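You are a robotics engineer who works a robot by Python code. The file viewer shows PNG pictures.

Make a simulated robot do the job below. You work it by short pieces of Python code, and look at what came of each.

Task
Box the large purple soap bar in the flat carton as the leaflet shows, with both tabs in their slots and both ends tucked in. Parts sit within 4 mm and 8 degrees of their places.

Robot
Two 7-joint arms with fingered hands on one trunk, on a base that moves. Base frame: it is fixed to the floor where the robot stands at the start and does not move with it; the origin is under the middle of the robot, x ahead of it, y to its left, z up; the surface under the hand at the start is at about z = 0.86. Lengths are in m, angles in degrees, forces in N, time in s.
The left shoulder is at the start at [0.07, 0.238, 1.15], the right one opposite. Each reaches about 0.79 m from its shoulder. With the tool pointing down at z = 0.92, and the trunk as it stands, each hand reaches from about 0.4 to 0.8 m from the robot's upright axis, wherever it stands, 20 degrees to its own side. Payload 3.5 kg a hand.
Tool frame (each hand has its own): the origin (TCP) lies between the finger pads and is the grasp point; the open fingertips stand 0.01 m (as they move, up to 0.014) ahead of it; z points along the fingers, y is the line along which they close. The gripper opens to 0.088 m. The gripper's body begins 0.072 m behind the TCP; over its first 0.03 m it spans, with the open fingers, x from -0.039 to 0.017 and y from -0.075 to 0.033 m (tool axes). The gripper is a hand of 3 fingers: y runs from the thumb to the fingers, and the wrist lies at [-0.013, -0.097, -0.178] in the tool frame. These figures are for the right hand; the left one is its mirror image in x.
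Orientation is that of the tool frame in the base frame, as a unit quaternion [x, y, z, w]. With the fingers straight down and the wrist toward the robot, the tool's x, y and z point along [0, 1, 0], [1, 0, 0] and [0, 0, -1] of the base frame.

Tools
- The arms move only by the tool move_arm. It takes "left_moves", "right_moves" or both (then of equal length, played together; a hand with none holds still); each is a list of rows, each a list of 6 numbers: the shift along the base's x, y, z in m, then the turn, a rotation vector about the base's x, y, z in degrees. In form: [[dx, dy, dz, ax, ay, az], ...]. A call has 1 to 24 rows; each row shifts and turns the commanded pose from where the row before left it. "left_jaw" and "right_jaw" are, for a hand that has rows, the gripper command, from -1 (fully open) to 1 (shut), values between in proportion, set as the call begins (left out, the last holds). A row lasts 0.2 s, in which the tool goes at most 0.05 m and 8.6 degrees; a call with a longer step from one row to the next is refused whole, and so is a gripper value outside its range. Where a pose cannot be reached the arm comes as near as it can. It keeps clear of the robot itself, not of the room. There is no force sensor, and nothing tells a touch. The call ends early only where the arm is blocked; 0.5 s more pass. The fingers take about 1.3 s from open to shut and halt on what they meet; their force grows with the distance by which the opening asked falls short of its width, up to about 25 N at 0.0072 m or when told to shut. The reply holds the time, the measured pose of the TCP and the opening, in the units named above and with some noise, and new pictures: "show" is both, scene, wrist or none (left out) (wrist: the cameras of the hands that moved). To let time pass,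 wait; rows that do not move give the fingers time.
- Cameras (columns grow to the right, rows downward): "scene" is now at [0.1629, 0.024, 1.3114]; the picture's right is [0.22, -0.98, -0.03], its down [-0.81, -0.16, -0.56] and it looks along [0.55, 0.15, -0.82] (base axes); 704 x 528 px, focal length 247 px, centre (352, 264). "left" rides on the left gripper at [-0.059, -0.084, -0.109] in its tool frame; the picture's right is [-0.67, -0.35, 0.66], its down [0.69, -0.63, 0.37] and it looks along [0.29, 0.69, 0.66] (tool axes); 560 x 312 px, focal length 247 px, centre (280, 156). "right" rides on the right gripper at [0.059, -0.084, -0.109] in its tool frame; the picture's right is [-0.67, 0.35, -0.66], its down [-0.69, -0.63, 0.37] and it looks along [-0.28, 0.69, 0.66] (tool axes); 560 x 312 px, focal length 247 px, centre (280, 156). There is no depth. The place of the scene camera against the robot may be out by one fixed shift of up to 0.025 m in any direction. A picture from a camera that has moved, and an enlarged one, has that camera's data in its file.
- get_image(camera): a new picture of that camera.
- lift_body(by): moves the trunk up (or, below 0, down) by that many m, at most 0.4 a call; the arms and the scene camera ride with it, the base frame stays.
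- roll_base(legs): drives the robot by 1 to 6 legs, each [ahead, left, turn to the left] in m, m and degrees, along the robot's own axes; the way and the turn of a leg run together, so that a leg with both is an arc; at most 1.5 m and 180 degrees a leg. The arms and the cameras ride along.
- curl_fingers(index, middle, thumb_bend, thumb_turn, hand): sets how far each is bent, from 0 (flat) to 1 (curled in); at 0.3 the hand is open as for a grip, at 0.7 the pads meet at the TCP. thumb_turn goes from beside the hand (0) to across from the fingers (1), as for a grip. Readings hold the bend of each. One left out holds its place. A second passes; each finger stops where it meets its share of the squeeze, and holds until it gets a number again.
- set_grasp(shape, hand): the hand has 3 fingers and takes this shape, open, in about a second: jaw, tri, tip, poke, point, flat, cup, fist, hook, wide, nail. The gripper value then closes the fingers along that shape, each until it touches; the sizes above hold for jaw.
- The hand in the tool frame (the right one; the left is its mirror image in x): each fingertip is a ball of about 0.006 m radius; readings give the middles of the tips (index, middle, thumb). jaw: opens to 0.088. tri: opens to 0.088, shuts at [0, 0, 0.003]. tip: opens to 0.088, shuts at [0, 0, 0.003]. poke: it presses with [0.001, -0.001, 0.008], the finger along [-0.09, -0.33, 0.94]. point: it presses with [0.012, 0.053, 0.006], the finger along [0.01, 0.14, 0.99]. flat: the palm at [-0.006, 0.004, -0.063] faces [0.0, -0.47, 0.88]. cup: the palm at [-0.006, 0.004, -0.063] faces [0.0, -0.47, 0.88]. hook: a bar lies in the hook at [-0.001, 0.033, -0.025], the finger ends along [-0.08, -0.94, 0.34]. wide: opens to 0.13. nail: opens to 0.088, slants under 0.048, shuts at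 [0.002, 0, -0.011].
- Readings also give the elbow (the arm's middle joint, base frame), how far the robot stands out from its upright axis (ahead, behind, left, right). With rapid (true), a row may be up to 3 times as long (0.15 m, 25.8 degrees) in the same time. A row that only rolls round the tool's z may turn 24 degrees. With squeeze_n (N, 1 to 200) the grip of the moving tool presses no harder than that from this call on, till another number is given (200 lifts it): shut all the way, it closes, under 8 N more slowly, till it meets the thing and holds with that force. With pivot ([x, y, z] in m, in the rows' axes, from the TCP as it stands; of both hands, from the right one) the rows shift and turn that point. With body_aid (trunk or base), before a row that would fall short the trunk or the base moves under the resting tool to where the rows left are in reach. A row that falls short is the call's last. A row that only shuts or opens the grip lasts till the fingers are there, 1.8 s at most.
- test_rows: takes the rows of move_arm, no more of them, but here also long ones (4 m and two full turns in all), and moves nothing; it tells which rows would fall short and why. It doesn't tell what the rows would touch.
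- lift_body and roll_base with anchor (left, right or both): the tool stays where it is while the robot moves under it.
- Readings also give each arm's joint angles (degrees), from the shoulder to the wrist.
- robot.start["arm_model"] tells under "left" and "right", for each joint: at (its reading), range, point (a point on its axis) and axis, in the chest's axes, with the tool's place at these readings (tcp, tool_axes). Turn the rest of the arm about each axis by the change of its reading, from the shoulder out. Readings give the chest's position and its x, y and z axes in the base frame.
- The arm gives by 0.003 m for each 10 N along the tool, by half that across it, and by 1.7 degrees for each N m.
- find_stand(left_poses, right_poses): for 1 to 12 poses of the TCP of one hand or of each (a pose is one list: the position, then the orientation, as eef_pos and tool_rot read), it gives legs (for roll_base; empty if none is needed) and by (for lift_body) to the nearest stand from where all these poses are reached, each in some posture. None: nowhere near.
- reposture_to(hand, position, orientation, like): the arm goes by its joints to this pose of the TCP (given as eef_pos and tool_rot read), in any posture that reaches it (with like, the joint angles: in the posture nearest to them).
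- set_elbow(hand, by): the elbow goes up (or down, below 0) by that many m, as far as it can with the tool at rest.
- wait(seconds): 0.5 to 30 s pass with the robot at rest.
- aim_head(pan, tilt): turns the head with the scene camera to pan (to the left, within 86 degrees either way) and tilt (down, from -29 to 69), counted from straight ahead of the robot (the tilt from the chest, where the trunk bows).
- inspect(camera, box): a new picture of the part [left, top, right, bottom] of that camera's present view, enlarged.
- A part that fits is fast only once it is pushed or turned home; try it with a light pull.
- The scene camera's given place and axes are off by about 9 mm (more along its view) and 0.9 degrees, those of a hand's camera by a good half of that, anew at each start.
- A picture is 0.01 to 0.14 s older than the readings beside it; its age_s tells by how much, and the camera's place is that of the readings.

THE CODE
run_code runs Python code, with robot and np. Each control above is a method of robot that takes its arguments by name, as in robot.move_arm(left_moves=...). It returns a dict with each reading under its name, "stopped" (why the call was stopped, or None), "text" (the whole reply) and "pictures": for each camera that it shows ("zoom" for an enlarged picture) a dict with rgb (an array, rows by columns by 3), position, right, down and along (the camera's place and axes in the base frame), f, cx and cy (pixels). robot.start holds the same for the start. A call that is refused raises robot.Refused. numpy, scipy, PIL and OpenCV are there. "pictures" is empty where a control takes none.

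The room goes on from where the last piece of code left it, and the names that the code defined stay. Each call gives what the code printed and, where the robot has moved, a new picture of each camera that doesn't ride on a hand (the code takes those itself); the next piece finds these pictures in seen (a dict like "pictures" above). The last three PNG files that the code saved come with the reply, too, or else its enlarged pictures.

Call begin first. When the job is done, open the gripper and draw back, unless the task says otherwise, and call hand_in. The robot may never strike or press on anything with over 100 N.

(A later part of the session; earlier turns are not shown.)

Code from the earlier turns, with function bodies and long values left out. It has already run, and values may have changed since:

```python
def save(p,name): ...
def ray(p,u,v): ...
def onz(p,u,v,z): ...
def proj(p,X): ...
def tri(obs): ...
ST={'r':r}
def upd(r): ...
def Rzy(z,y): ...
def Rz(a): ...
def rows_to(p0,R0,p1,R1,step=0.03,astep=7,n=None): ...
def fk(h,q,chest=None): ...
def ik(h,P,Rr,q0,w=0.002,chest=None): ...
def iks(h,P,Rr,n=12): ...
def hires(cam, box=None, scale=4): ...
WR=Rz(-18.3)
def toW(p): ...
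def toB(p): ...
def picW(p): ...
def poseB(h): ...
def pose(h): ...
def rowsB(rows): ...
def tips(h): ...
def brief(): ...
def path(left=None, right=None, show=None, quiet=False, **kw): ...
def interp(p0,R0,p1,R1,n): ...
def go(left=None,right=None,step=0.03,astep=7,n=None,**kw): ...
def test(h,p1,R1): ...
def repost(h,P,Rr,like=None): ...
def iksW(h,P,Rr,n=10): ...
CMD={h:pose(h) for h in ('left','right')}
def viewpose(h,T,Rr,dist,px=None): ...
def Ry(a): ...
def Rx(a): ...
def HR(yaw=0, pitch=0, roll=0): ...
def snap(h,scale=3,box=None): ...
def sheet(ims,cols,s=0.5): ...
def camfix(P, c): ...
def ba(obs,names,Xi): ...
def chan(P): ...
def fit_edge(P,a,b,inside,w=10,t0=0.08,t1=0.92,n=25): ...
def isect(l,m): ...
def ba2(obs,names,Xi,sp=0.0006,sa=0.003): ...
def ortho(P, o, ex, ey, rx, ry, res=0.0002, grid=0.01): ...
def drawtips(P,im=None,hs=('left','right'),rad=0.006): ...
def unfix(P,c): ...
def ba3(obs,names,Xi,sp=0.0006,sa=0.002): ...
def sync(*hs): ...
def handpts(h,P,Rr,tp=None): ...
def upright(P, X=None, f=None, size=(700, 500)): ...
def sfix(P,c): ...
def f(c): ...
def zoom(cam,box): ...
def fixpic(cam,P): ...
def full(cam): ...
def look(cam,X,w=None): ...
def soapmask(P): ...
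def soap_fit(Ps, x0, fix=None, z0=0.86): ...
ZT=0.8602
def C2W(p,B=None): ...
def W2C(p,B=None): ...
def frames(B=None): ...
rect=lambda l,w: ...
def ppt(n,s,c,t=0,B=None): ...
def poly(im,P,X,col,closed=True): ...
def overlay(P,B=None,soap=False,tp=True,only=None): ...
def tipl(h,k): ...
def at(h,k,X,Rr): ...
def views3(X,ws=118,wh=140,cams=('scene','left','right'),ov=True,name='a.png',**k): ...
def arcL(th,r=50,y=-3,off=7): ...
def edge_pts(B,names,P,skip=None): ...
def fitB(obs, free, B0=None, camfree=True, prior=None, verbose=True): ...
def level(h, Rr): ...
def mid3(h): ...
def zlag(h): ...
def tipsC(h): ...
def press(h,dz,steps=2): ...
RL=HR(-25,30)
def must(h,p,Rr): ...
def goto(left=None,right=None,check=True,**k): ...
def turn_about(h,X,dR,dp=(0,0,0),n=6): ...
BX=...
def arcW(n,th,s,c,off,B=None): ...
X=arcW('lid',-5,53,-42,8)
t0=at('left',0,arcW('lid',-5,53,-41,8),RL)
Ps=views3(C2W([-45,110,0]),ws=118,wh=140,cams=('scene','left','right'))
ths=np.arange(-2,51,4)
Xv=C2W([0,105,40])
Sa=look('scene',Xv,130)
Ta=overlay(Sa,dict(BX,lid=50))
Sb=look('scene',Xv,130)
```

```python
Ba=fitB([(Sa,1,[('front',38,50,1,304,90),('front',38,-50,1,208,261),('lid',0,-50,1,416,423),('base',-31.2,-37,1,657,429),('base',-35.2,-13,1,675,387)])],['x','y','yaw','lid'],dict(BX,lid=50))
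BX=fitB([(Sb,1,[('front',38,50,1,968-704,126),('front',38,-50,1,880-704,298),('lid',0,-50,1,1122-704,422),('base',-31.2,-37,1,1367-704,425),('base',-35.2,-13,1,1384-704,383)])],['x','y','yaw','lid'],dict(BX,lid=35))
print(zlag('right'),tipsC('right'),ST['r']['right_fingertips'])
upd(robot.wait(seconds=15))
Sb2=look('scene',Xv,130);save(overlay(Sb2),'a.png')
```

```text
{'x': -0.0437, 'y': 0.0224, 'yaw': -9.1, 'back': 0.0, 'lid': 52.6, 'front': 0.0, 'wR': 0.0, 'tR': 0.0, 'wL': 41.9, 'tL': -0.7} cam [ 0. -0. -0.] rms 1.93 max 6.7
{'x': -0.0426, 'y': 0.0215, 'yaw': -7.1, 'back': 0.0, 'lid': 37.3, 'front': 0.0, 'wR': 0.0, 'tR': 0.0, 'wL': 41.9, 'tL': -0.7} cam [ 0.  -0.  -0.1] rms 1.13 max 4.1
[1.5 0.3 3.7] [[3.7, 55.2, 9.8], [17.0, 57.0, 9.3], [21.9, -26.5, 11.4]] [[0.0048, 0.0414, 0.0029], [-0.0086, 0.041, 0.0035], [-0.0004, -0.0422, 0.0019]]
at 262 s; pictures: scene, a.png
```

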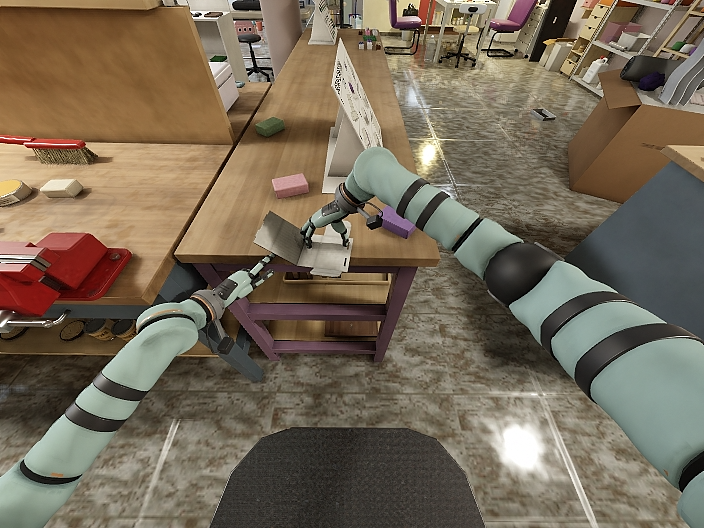

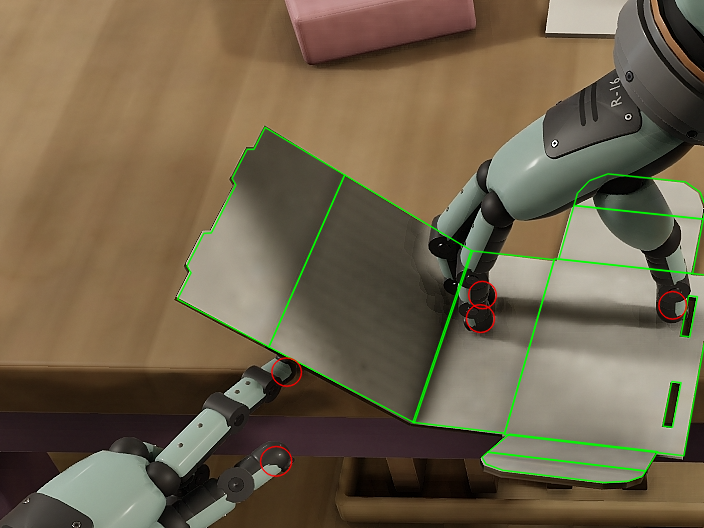

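```python
go(left=(CMD['left'][0]+[-0.04,0.01,0.01],None),step=0.01,quiet=True)
ix=tips('right')[:2].mean(0)
path(right=turn_about('right',ix,Rx(1.8),(0,0,0.001),2),quiet=True);print(zlag('right'),tipsC('right'))
go(right=(CMD['right'][0]+[0.045,-0.005,0],None),step=0.006,quiet=True);print(zlag('right'),tipsC('right'))
Sb=look('scene',C2W([30,55,10]),140);save(overlay(Sb,dict(BX,x=BX['x']+0.045,y=BX['y']-0.005)),'a.png')
```

```text
[ 0.9 -0.4  2.1] [[3.1, 54.5, 8.9], [17.0, 57.6, 7.7], [21.5, -27.2, 8.4]]
[-0.2  0.2  3.3] [[48.2, 49.5, 9.0], [61.1, 52.9, 9.9], [61.7, -21.5, 7.7]]
at 267 s; pictures: scene, a.png
```

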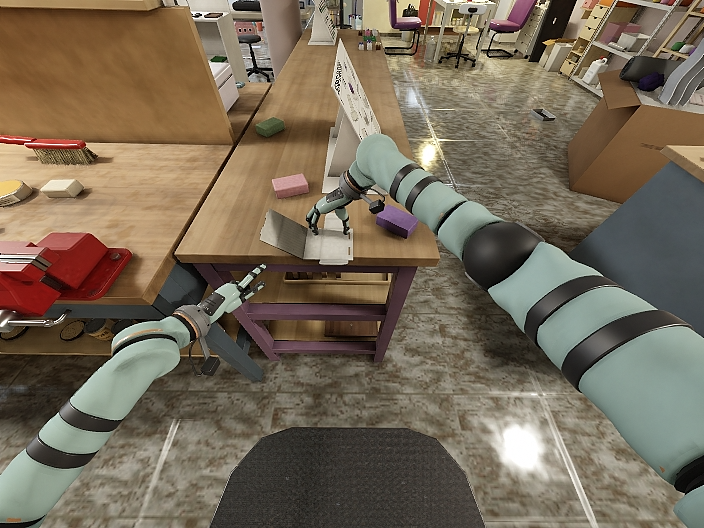

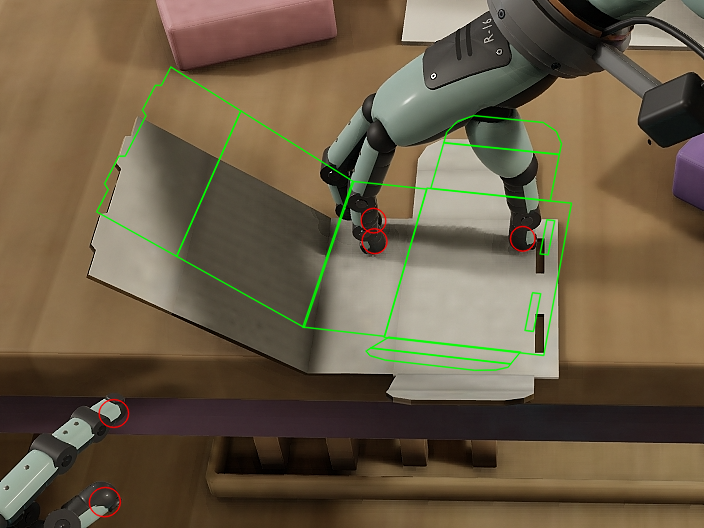

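```python
go(right=(CMD['right'][0]+[0,0,0.012],None),step=0.004,quiet=True)
go(right=(CMD['right'][0]+[0,-0.03,0.06],None),quiet=True)
goto(right=([0.03,-0.12,0.99],HR(80)),tol=0.003)
Sb=look('scene',C2W([30,55,10]),130);save(Sb,'a.png')
Pr=fixpic('right',picW(hires('right',[0,0,372,312],3)));save(Pr,'b.png')
```

```text
at 271 s; pictures: scene, a.png, b.png
```

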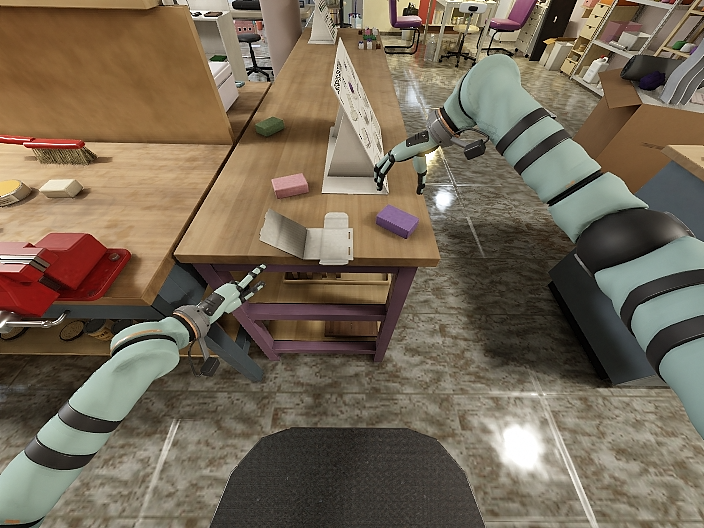

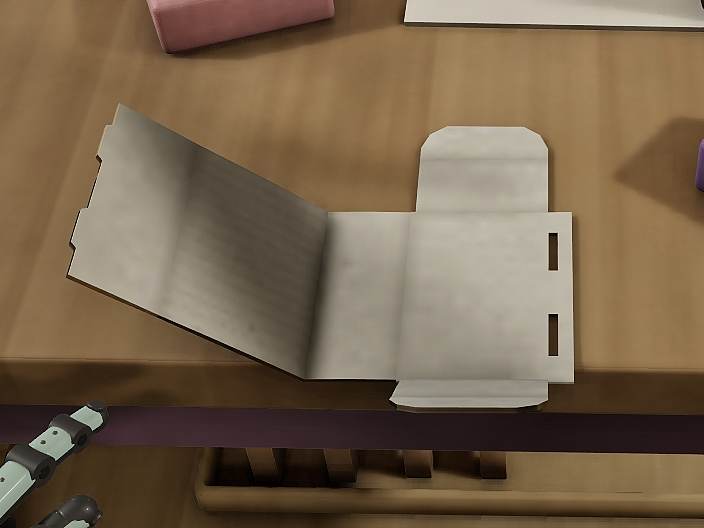

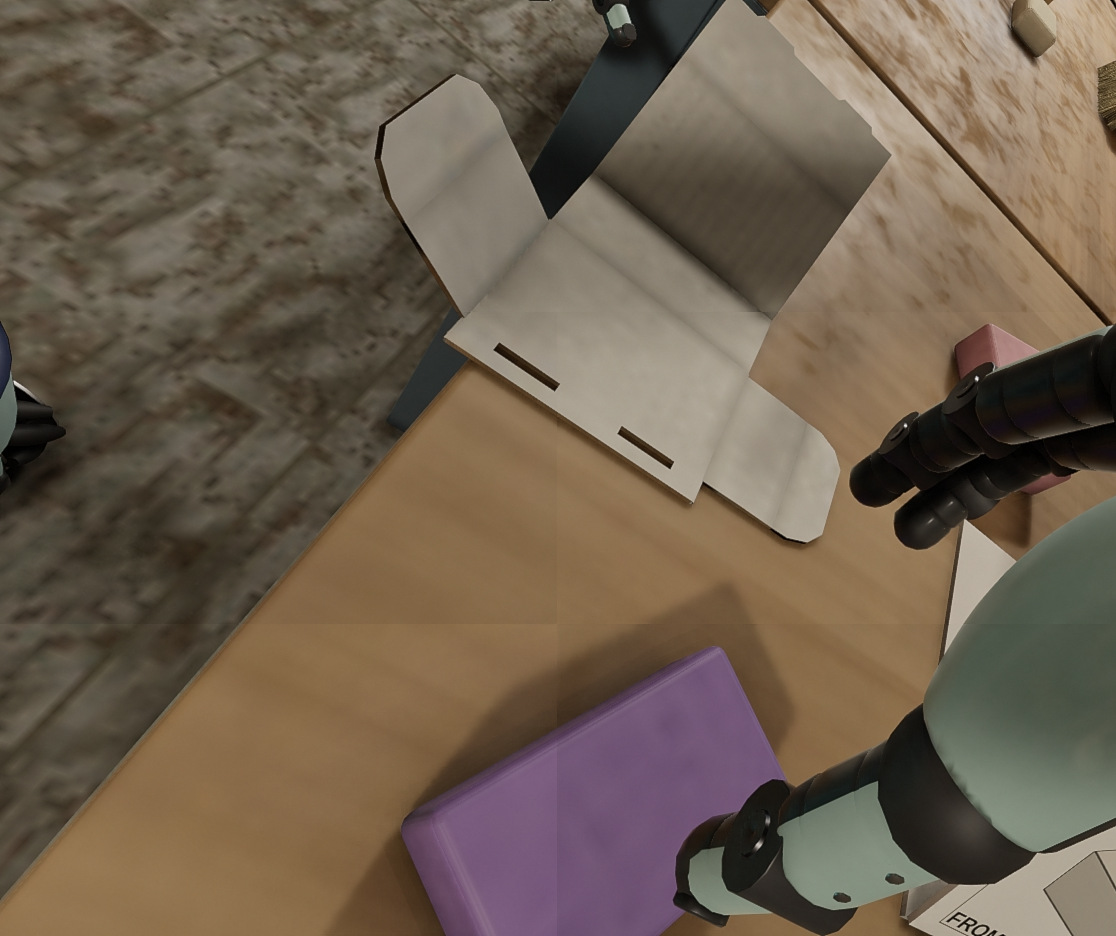

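```python
BX=fitB([(Sb,1,[('front',38,50,1,119,103),('front',38,-50,1,68,275),('lid',0,-50,1,304,378),('lid',0,50,1,328,212),('base',-42,-50.7,1,574,382),('base',-42,50.7,1,572,212),('tR',24,19,1,447,126),('tR',24,-19,1,524,127)]),
(Pr,1,[('base',-42,-50.7,1,446,335),('base',-42,50.7,1,693,501),('front',38,50,1,891,155),('lid',0,50,1,772,319),('wR',0,31,1,750,376),('wL',0,31,1,550,219),('tL',24,19,1,457,75),('tL',24,-19,1,384,125)])],['x','y','yaw','lid','wL'],dict(BX,x=-0.018,yaw=0))
Ss=look('scene',[0.05,-0.135,0.875]);print(soap_fit([Ss,Pr],[0.05,-0.135,54],fix=[0.092,0.0575,0.0323,0.005]))
for h,yaws in(('right',[(-36,90),(144,90)]),('left',[(-36,-90)])):
    for a,b in yaws:
        q=ST['r'][h+'_joint angles'] if h=='right' else [60,43,-28,95,97,-96,26]
        q,e,_,el=ik(h,toB([0.0515,-0.1357,0.88]),WR*HR(a),q);print(h,a,q.round(0),round(e,4))
        q,e,_,el=ik(h,toB(C2W([0,0,22])),WR*HR(b),q);print(h,b,q.round(0),round(e,4))
```

```text
{'x': -0.0146, 'y': 0.0169, 'yaw': 0.9, 'back': 0.0, 'lid': 38.2, 'front': 0.0, 'wR': 0.0, 'tR': 0.0, 'wL': 40.3, 'tL': -0.7} cam [-0.   0.  -0.1  0.4 -0.3 -0.7] rms 0.78 max 2.6
(array([ 0.0511, -0.1358, 54.247 ]), np.float64(0.3375031804669637))
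right -36 [  63.   18.  -37.   73.   52. -122.  118.] 0.0
right 90 [  64.    4.  -16.   59.   87. -106.  -21.] 0.0
right 144 [  89.   16.  -66.   11.  150. -122.  -89.] 0.0287
right 90 [ 84.  26. -73.  60. 126. -65. -31.] 0.0
left -36 [ 80.   2. -47.  43.  63. -67.  33.] 0.0
left -90 [ 63.  23. -32.  67. 106. -98. -23.] 0.0
at 271 s; pictures: 529_zoom.png
```

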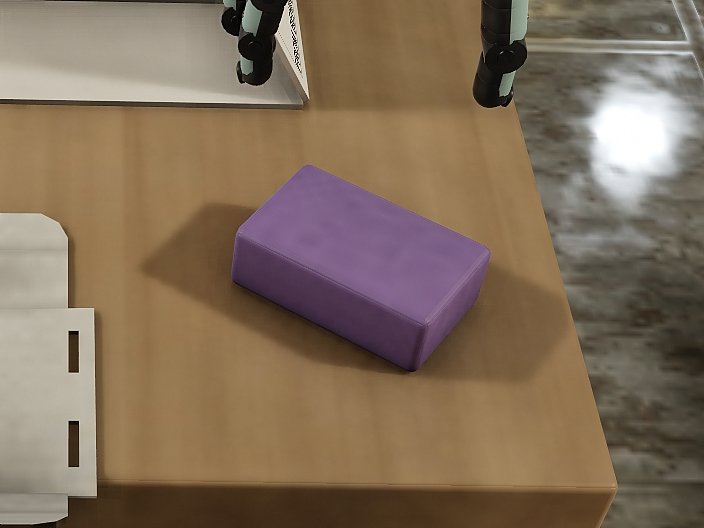

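```python
SOAP=dict(x=0.0513,y=-0.1357,yaw=54.1,z=ZT)
Rg=HR(-35.9);Pg=np.array([SOAP['x'],SOAP['y'],ZT+0.021])-Rg.apply([-0.001,0,0])
go(right=(None,None),n=1,right_jaw=-1,quiet=True)
goto(right=([0.02,-0.14,0.97],HR(20)),tol=0.01)
goto(right=(Pg+[0,0,0.06],Rg),tol=0.002)
goto(right=(Pg,Rg),step=0.012);brief()
Ps=views3([SOAP['x'],SOAP['y'],0.88],ws=118,wh=260,cams=('scene','right'),soap=True)
```

```text
right err mm [ 0.  -1.4  2.2]
right err mm [ 0.3 -0.4 -1.4]
FAR OFF
right err mm [-1.   0.2 14.2]
left [-0.1496  0.2007  0.8156] z [ 0.46 -0.22 -0.86] y [ 0.78 -0.37  0.5 ] w 0.0296 q [-6, 37, -11, 124, 41, -36, 10]
right [ 0.0508 -0.1346  0.8954] z [ 0.04 -0.03 -1.  ] y [ 0.81 -0.58  0.05] w 0.0802 q [74, 29, -59, 75, 69, -116, 129]
t 283.6 stopped None
at 285 s; pictures: scene, a.png
```

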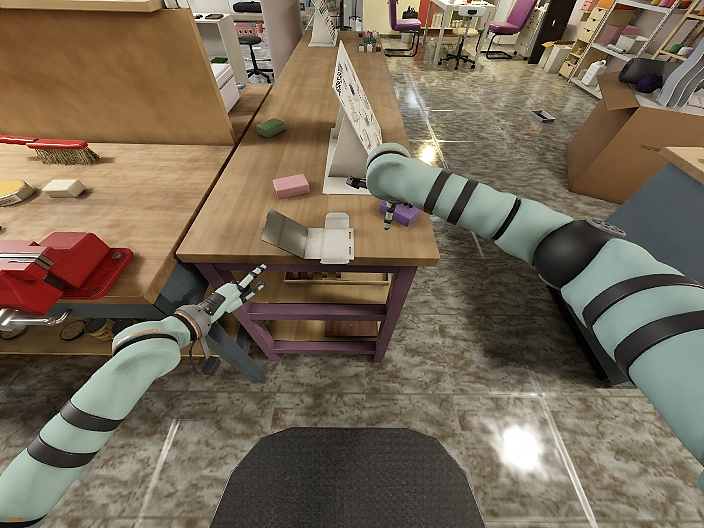

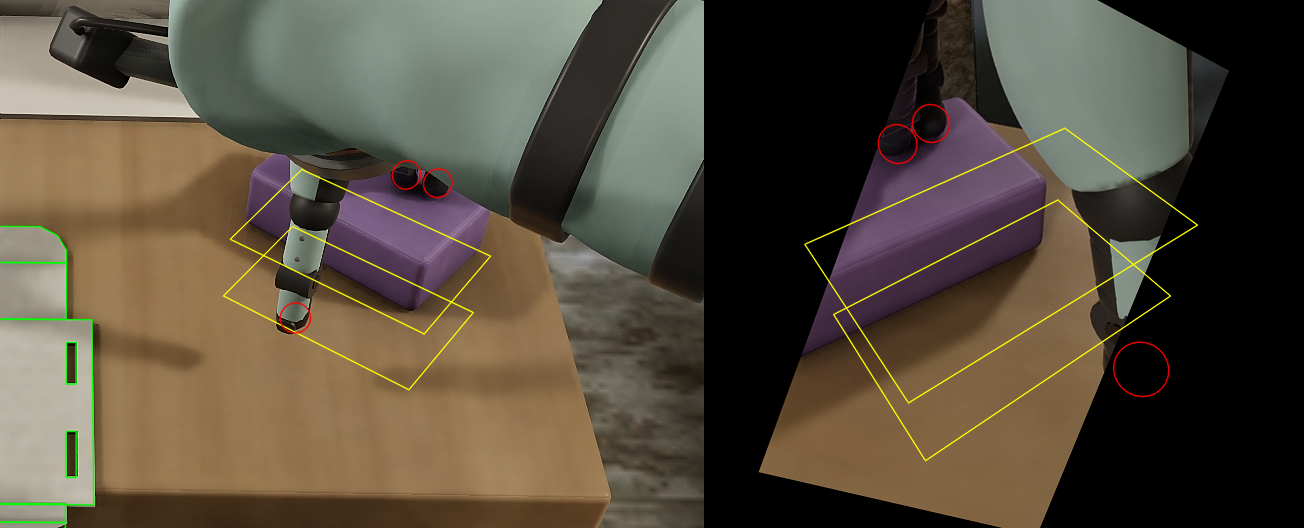

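```python
print(ST['r']['text'][:1500])
go(right=(CMD['right'][0]+[0,0,0.08],None),step=0.015,quiet=True);brief()
Ss=look('scene',[0.08,-0.135,0.875]);Pr=fixpic('right',picW(hires('right',[0,0,560,312],2)))
print(soap_fit([Pr],[0.1,-0.135,54],fix=[0.092,0.0575,0.0323,0.005]))
save(overlay(Ss,soap=True),'a.png');save(overlay(Pr,soap=True),'b.png')
```

```text
t: 283.6
left_eef_pos: [0.381, 0.3975, 0.8156]
left_tool_rot: [0.886, 0.382, 0.102, 0.24]
left_width: 0.0296
left_shape: fingers
left_bend: [0.01, 0.85, 0.34, 0.34]
left_fingertips: [[-0.0096, 0.0799, -0.0205], [0.0075, -0.0109, -0.0229], [-0.0333, 0.0464, -0.0405]]
left_joint angles: [-6.1, 37.4, -11.0, 123.8, 41.3, -35.9, 10.3]
left_elbow: [0.0487, 0.7093, 0.9062]
right_eef_pos: [0.466, 0.0162, 0.8954]
right_tool_rot: [0.951, 0.309, 0.006, 0.022]
right_width: 0.0802
right_shape: jaw
right_bend: [0.3, 0.28, 0.36, 0.97]
right_fingertips: [[0.0052, 0.0502, 0.0016], [-0.0086, 0.0527, 0.001], [-0.0007, -0.0509, 0.001]]
right_joint angles: [74.5, 28.6, -59.4, 75.1, 69.0, -115.7, 129.4]
right_elbow: [0.1587, -0.0674, 1.0636]
right joints allow a turn about the tool's z of: [50.0, -130.0]
trunk travel left (down, up): [-0.227, 0.228]
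robot x, y, heading: [-0.0882, 0.3148, -17.7]
stands out: [0.676, 0.258, 0.496, 0.358]
chest position: [-0.0829, 0.3152, 1.1506]
chest axes: [[0.9439, -0.3014, -0.1346], [0.3039, 0.9527, -0.0024], [0.1289, -0.0387, 0.9909]]
head pan, tilt: [0.0, 45.0]
left [-0.1477  0.2013  0.8149] z [ 0.45 -0.21 -0.86] y [ 0.78 -0.36  0.5 ] w 0.0299 q [-6, 38, -11, 124, 41, -36, 10]
right [ 0.0533 -0.1366  0.9636] z [-0. -0. -1.] y [ 0.81 -0.59 -0.  ] w 0.0815 q [80, 31, -54, 78, 81, -127, 132]
t 288.4 stopped None
(array([ 0.0955, -0.1461, 50.2288]), np.float64(0.15769073949722934))
at 290 s; pictures: scene, a.png, b.png
```

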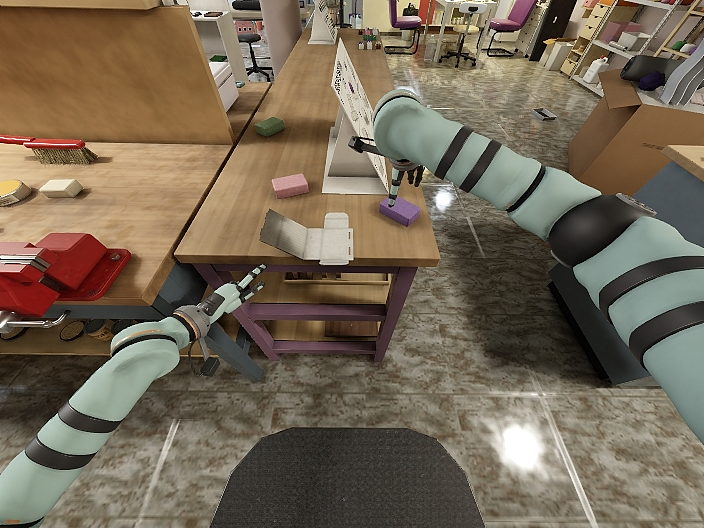

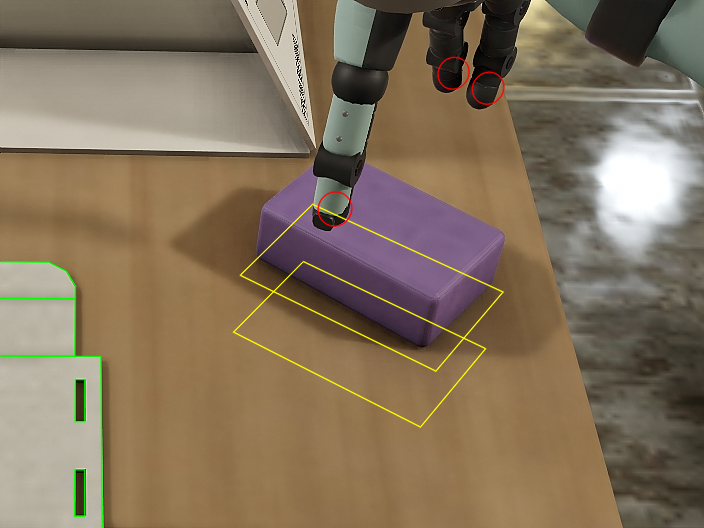

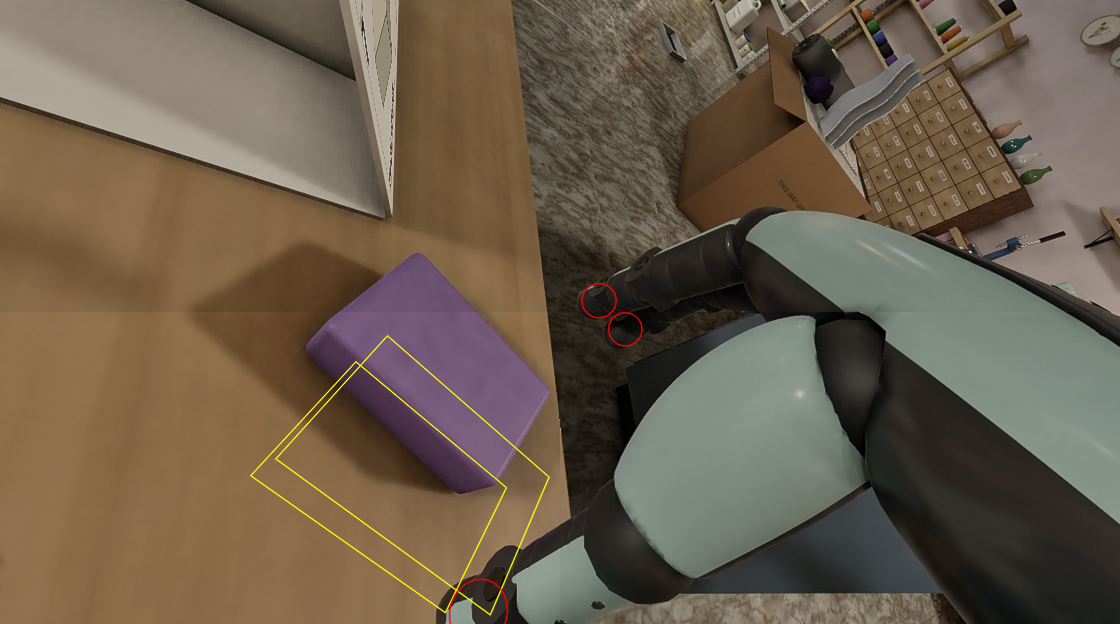

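```python
upd(robot.wait(seconds=1))
def soapnow(cams=('right',),z0=0.860):
    Ps=[]
    for c in cams:
        Ps.append(look('scene',[SOAP['x'],SOAP['y'],0.875]) if c=='scene' else fixpic(c,picW(hires(c,[0,0,560,312],2))))
    x,e=soap_fit(Ps,[SOAP['x'],SOAP['y'],SOAP['yaw']],fix=[0.092,0.0575,0.0323,0.005],z0=z0);print('soap',x,round(e,2))
    SOAP.update(x=x[0],y=x[1],yaw=x[2]);return Ps
SOAP.update(x=0.0955,y=-0.1461,yaw=50.2)
def gpose():
    Rg=HR(SOAP['yaw']-90);return np.array([SOAP['x'],SOAP['y'],ZT+0.021])-Rg.apply([-0.001,0,0]),Rg
Pg,Rg=gpose()
goto(right=(Pg+[0,0,0.035],Rg),tol=0.002,step=0.015);upd(robot.wait(seconds=1));print(ST['r']['right_fingertips'])
Ps=views3([SOAP['x'],SOAP['y'],0.88],ws=118,wh=300,cams=('scene','right'),soap=True)
```

```text
right err mm [ 0.2  1.2 -0.7]
[[0.0052, 0.0502, 0.0016], [-0.0099, 0.0509, 0.0025], [-0.0007, -0.0509, 0.001]]
at 298 s; pictures: scene, a.png
```

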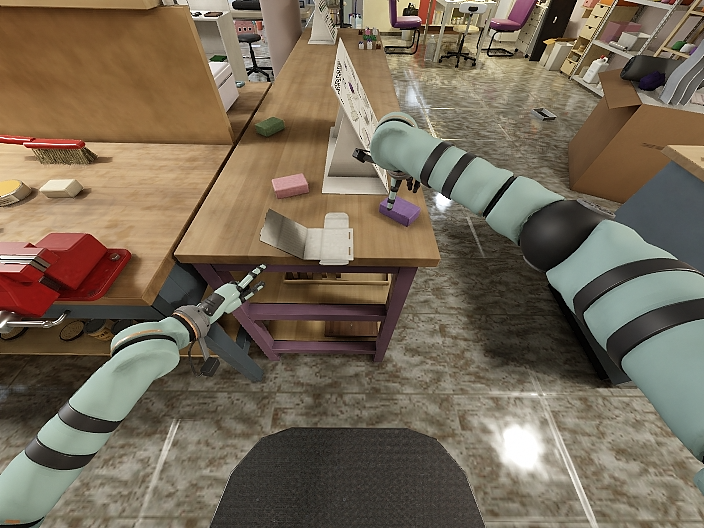

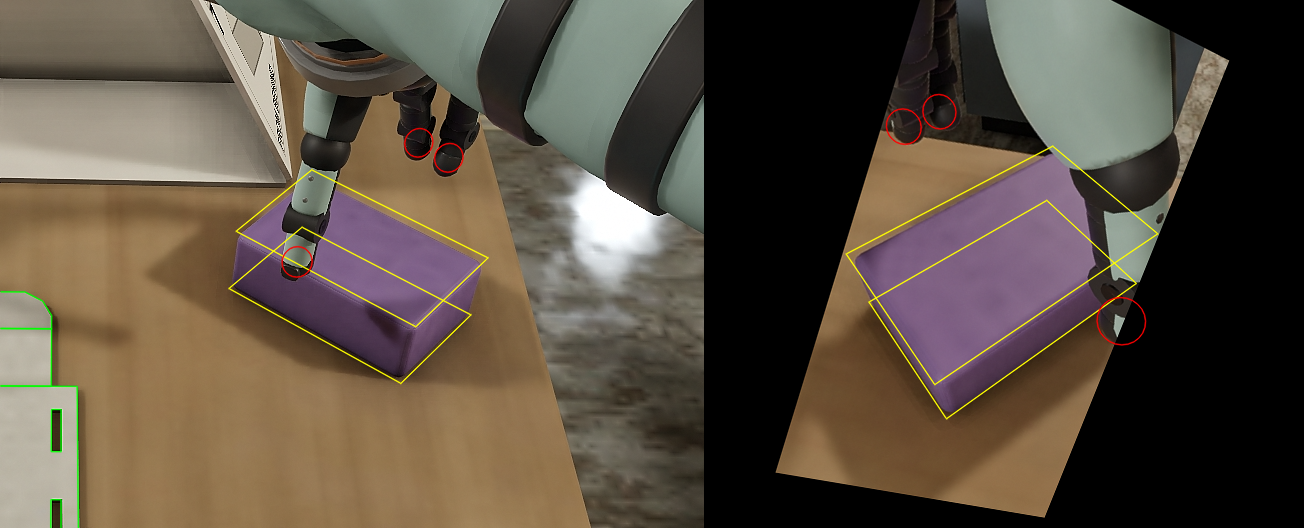

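```python
r=go(right=(Pg,Rg),step=0.009);e=pose('right')[0]-Pg;print(e)
if np.linalg.norm(e)<0.004:
    go(right=(None,None),n=1,right_jaw=1,squeeze_n=12,quiet=True);upd(robot.wait(seconds=1));print(ST['r']['right_width'],ST['r']['right_fingertips'])
    go(right=(CMD['right'][0]+[0,0,0.02],None),step=0.005);print(ST['r']['right_width'],ST['r']['right_fingertips'])
    SOAP['z']=ZT+0.02
Ps=views3([SOAP['x'],SOAP['y'],0.89],ws=118,wh=300,cams=('scene','right'),soap=True)
```

```text
right err mm [ 0.7  2.5 -2.1] deg 0.1
[ 0.0007  0.0025 -0.0021]
0.0524 [[0.0057, 0.0328, 0.0031], [-0.0103, 0.0342, 0.0028], [-0.0004, -0.0319, 0.0033]]
right err mm [ 0.9  2.  -1.9] deg 0.1
0.0527 [[0.0057, 0.0328, 0.0031], [-0.0103, 0.0342, 0.0028], [-0.0004, -0.0319, 0.0033]]
at 306 s; pictures: scene, a.png
```

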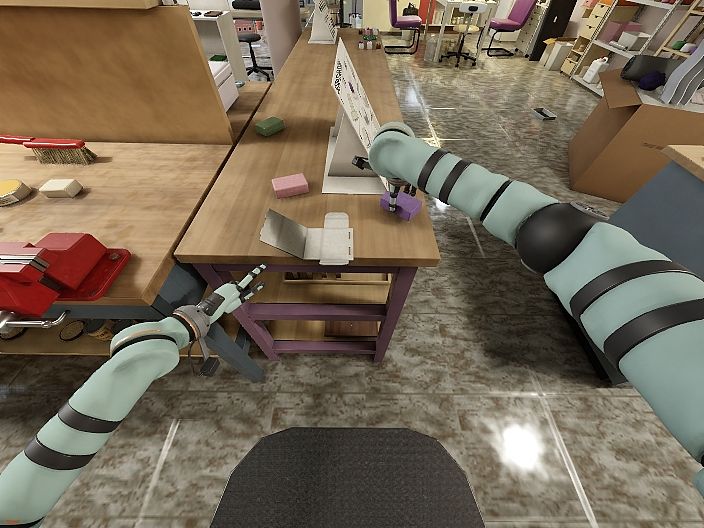

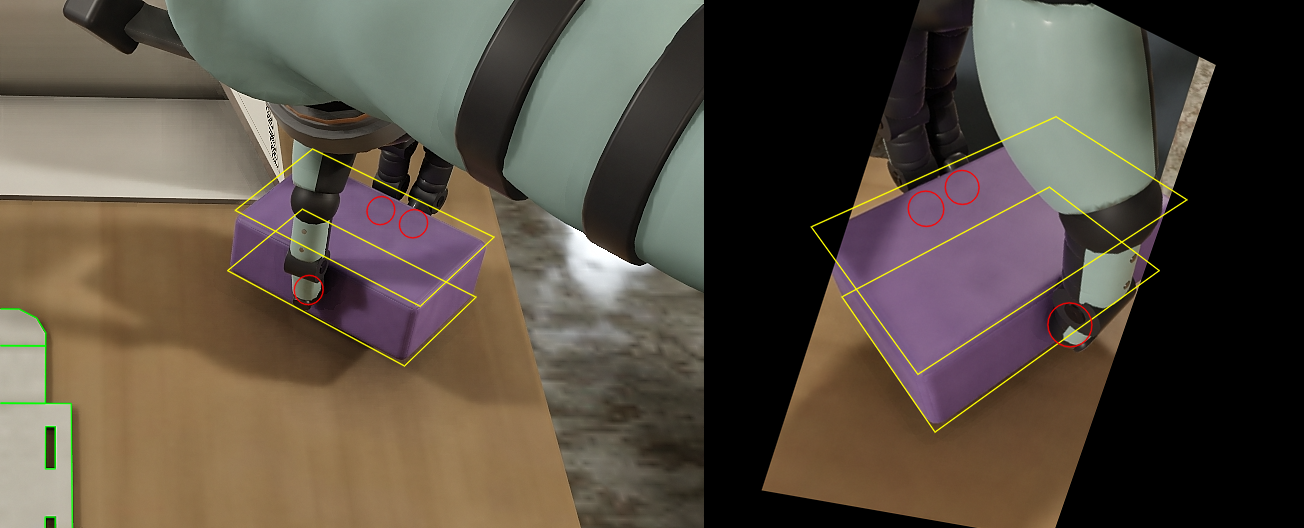

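```python
go(right=(CMD['right'][0]+[-0.02,0,0.035],None),step=0.015)
Rp=HR(BX['yaw']+90);Pp=C2W([0,0,2+19])-Rp.apply([-0.001,0.0005,0])
must('right',[0.03,-0.06,0.935],HR(40));go(right=([0.03,-0.06,0.935],HR(40)),step=0.015,astep=5,quiet=True)
goto(right=(Pp+[0,0,0.05],Rp),step=0.015,astep=5,tol=0.003)
goto(right=(Pp+[0,0,0.008],Rp),step=0.008);brief();print(ST['r']['right_fingertips'])
SOAP.update(x=BX['x'],y=BX['y'],yaw=BX['yaw'],z=ZT+0.002+0.008)
Ps=views3(C2W([0,0,15]),ws=118,wh=330,cams=('scene','right'),soap=True)
```

```text
right err mm [ 1.6  3.3 -1.7] deg 0.2
right err mm [ 0.4  0.4 -1.4]
left [-0.1475  0.2015  0.8144] z [ 0.45 -0.22 -0.87] y [ 0.78 -0.36  0.5 ] w 0.0298 q [-6, 38, -11, 124, 41, -36, 10]
right [-0.0161  0.0169  0.8891] z [-0.    0.01 -1.  ] y [-0.02  1.    0.01] w 0.0529 q [73, 20, -47, 62, 109, -84, -23]
t 315.2 stopped None
[[0.0047, 0.034, 0.0042], [-0.0092, 0.0329, 0.0032], [-0.0004, -0.0319, 0.0033]]
at 315 s; pictures: scene, a.png
```

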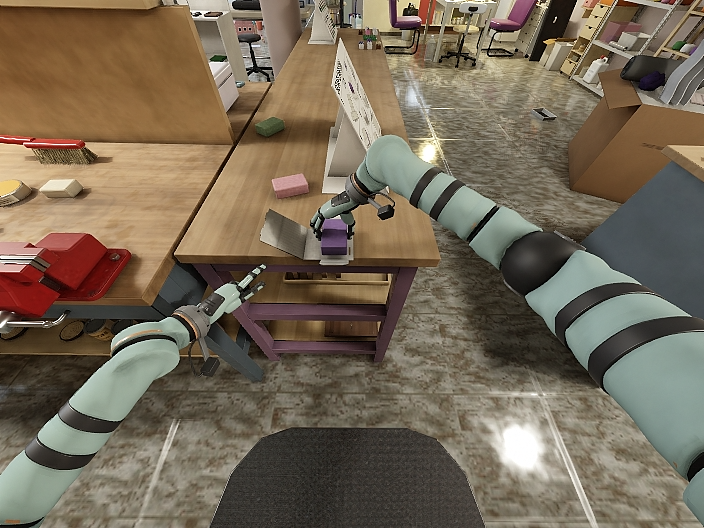

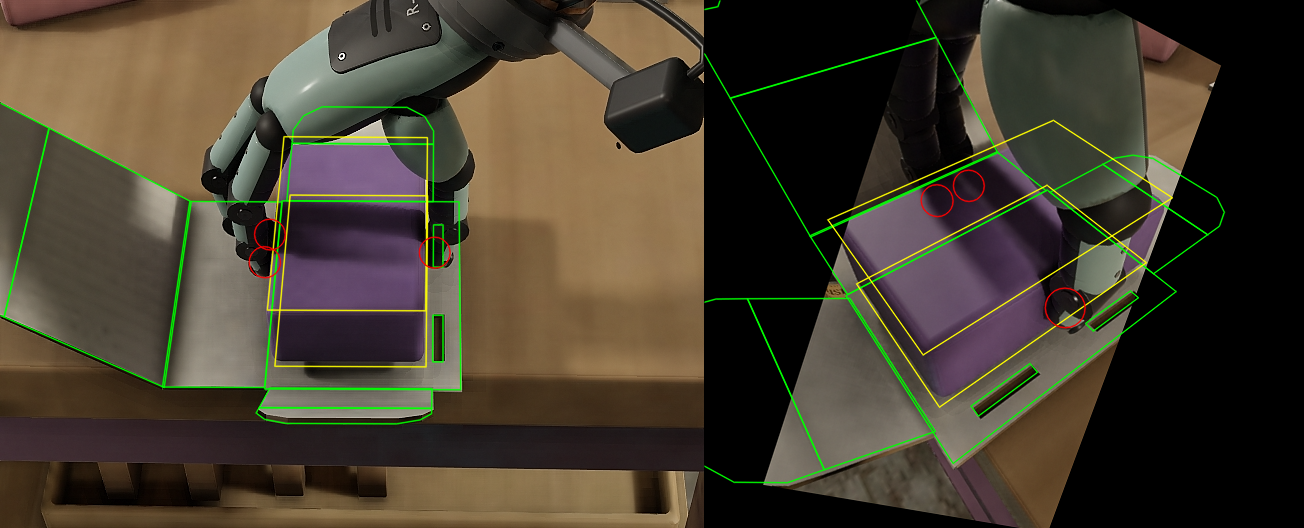

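```python
p=CMD['right'][0].copy()
go(right=(p+[0,0,-0.006],None),step=0.003,quiet=True);print(zlag('right'),W2C(pose('right')[0]))
go(right=(p+[0,0,-0.0085],None),step=0.003,quiet=True);print(zlag('right'),W2C(pose('right')[0]))
go(right=(None,None),n=1,right_jaw=-0.7,quiet=True);upd(robot.wait(seconds=1));print(ST['r']['right_width'])
go(right=(CMD['right'][0]+[0,0,0.045],None),step=0.009,quiet=True)
goto(right=([0.03,-0.07,0.97],HR(80)),tol=0.003)
SOAP.update(z=ZT+0.002)
Ps=soapnow(('scene','right'),z0=ZT+0.002);print(W2C([SOAP['x'],SOAP['y'],0]))
save(overlay(Ps[0],soap=True),'a.png');save(overlay(Ps[1],soap=True),'b.png')
```

```text
[-1.2  0.  -1.3] [-2.1521 -0.4701 21.7   ]
[-1.   0.2  1.2] [-1.991 -0.315 21.7  ]
0.0748
right err mm [-0.9  0.9  1.1]
soap [-0.0144  0.0175  0.8035] 0.5
[   0.2777    0.6406 -860.2   ]
at 321 s; pictures: scene, a.png, b.png
```

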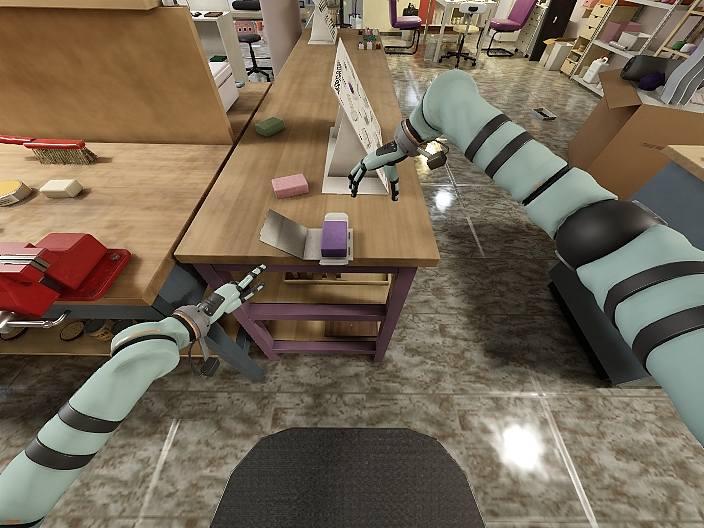

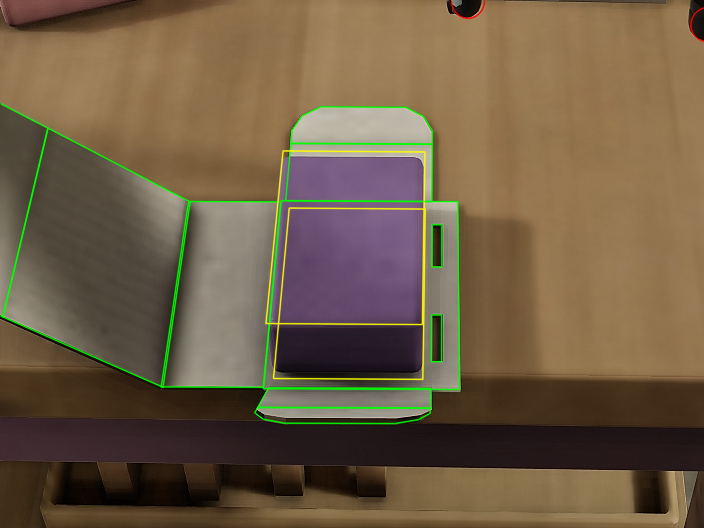

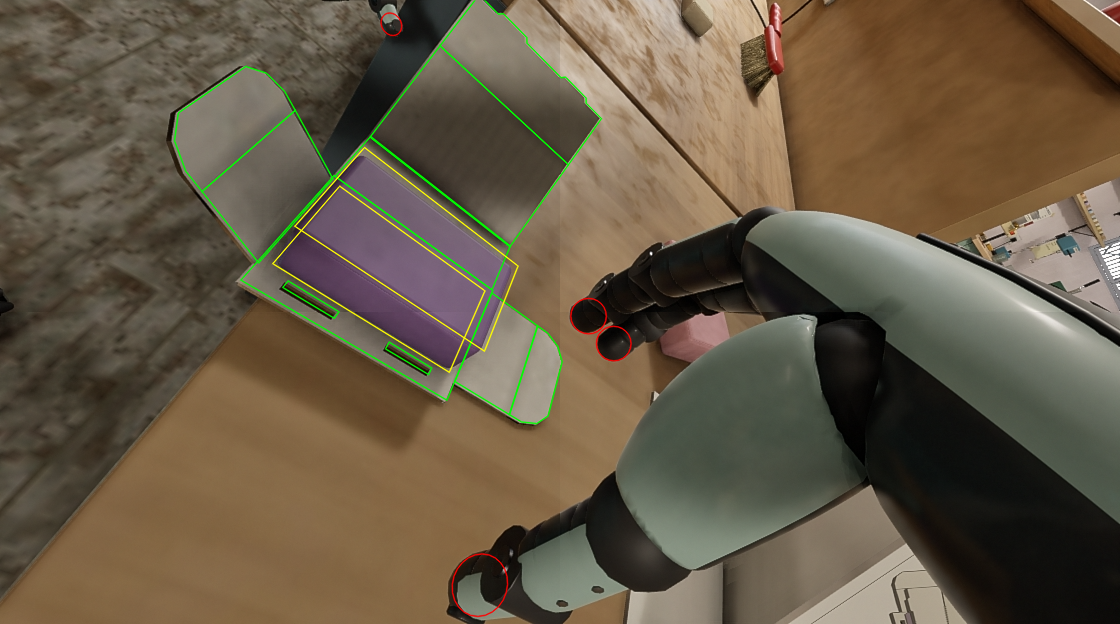

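```python
upd(robot.set_grasp(shape='flat',hand='right'));upd(robot.curl_fingers(index=0.2,middle=0.25,hand='right'));upd(robot.wait(seconds=0.5));print(ST['r']['right_fingertips'],ST['r']['right_bend'])
RR=HR(91,0)
tr=at('right',(0,1),C2W([0,-37,7.7+6]),RR);print({k:W2C(v).round(0) for k,v in handpts('right',*tr).items()})
t0=at('left',0,ppt('lid',38,-28,-11),RL);print({k:W2C(v).round(0) for k,v in handpts('left',*t0).items()})
print(test('right',*tr))
```

```text
[[0.0063, 0.0618, -0.003], [-0.0089, 0.0607, 0.0026], [0.0334, 0.0472, -0.0385]] [0.21, 0.22, 0.33, 0.12]
{'idx': array([ -8., -37.,  17.]), 'mid': array([  8., -38.,  11.]), 'thb': array([-34., -51.,  52.]), 'cam': array([ -60., -182.,  123.]), 'wrist': array([  11., -195.,  192.]), 'b1': array([  38., -174.,  104.]), 'b2': array([ -18., -174.,  104.])}
{'idx': array([-28., 109.,  16.]), 'mid': array([-93., 159., -27.]), 'thb': array([-73., 103.,  16.]), 'cam': array([-217.,  146.,   11.]), 'wrist': array([-227.,  231.,   64.]), 'b1': array([-159.,  226.,   -1.]), 'b2': array([-183.,  176.,   -1.])}
every row is in reach
right fingertips at the last pose, as now bent (base frame): [[0.434, 0.147, 0.877], [0.448, 0.142, 0.872], [0.403, 0.142, 0.913]]
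at 324 s; pictures: scene
```

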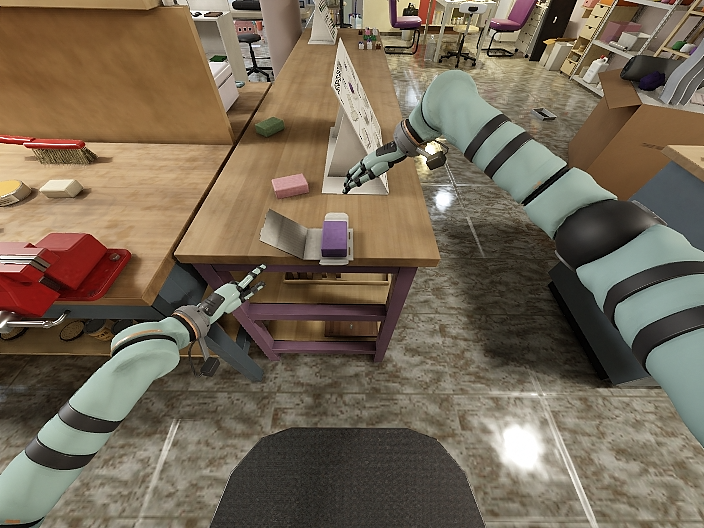

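```python
upd(robot.curl_fingers(index=0.3,middle=0.3,hand='right'));upd(robot.wait(seconds=0.5));print(ST['r']['right_fingertips'],ST['r']['right_bend'])
RR=HR(91,20)
tr=at('right',(0,1),C2W([0,-37.5,7.7+4]),RR);print({k:W2C(v).round(0) for k,v in handpts('right',*tr).items()})
goto(right=(tr[0]+[0,-0.02,0.05],RR),left=(t0[0]+[-0.045,0.01,0.0],RL),tol=0.003)
goto(right=(tr[0]+[0,-0.005,0.005],RR),step=0.01,tol=0.002)
goto(right=tr,left=t0,step=0.008);print(tipsC('right'),tipsC('left'))
Ps=views3(C2W([0,40,15]),ws=130,wh=260,cams=('scene','left','right'),soap=True)
```

```text
[[0.005, 0.0474, 0.0037], [-0.0093, 0.0503, 0.0033], [0.0334, 0.0472, -0.0385]] [0.31, 0.3, 0.33, 0.15]
{'idx': array([ -7., -39.,  11.]), 'mid': array([  7., -36.,  13.]), 'thb': array([-35., -53.,  51.]), 'cam': array([ -61., -201.,   72.]), 'wrist': array([  11., -237.,  133.]), 'b1': array([  37., -185.,   57.]), 'b2': array([ -19., -186.,   57.])}
left err mm [ 0.8 -1.2  0.5]
[[-7.1, -39.3, 11.3], [7.2, -36.6, 12.6], [-35.4, -53.8, 51.0]] [[-28.5, 109.2, 16.7], [-93.2, 159.0, -26.8], [-72.6, 104.3, 17.1]]
at 333 s; pictures: scene, a.png
```

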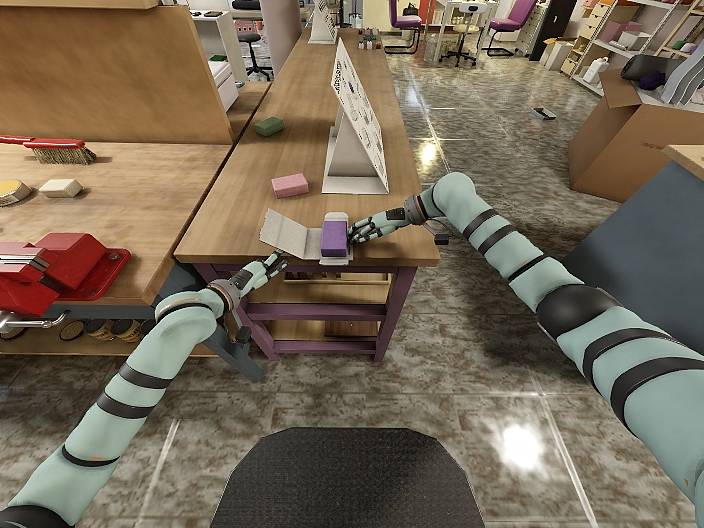

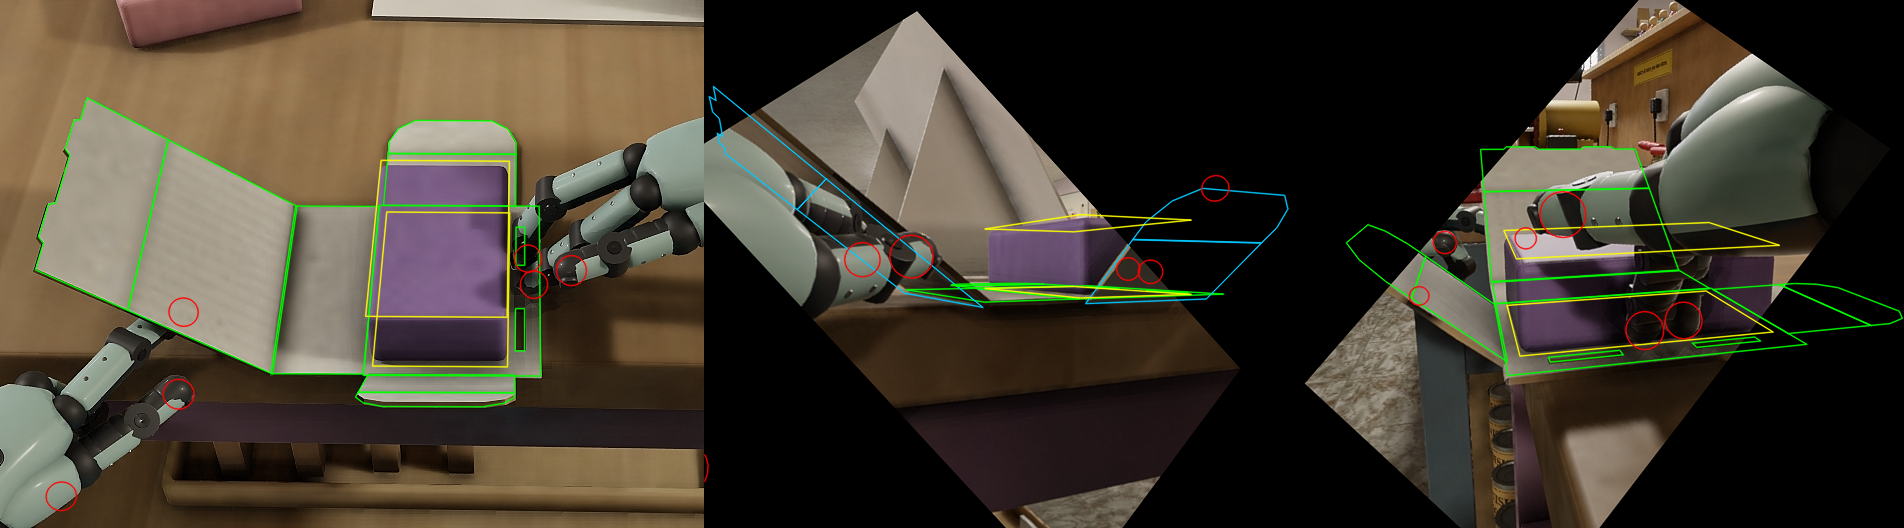

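```python
go(right=(CMD['right'][0]+[0,0.001,0],None),quiet=True)
press('right',0.007,2);print(ST['r']['right_fingertips'])
def wrapX(back,lid=38,s=34,c=-26,off=8.5): return ppt('lid',s,c,-off,dict(BX,back=back,lid=lid))
path(left=[at('left',0,wrapX(t),RL) for t in np.arange(0,56,3.5)])
print(tipsC('left'),ST['r']['left_fingertips'],tipsC('right'))
Ps=views3(C2W([0,40,35]),ws=130,wh=260,cams=('scene','left','right'),soap=True,B=dict(BX,back=50,lid=44))
```

```text
right lag [-1.1 -0.6 -0.9] [[-8.2, -38.3, 6.5], [6.1, -35.8, 7.8], [-36.5, -52.8, 46.2]]
right lag [0.4 0.5 1.1] [[-7.4, -36.7, 6.9], [8.2, -34.4, 7.6], [-35.0, -52.0, 44.8]]
[[0.0057, 0.0486, 0.0023], [-0.0099, 0.0509, 0.0024], [0.0334, 0.0472, -0.0385]]
left err mm [-0.5  0.9 -2.2] deg 0.6
[[-28.8, 58.8, 72.2], [-90.9, 116.1, 20.4], [-71.1, 62.2, 63.9]] [[-0.0178, 0.0848, -0.0271], [0.0075, -0.0109, -0.0229], [-0.0329, 0.0464, -0.0397]] [[-7.6, -40.9, 8.0], [4.6, -36.4, 8.2], [-35.4, -53.7, 47.5]]
at 340 s; pictures: scene, a.png
```

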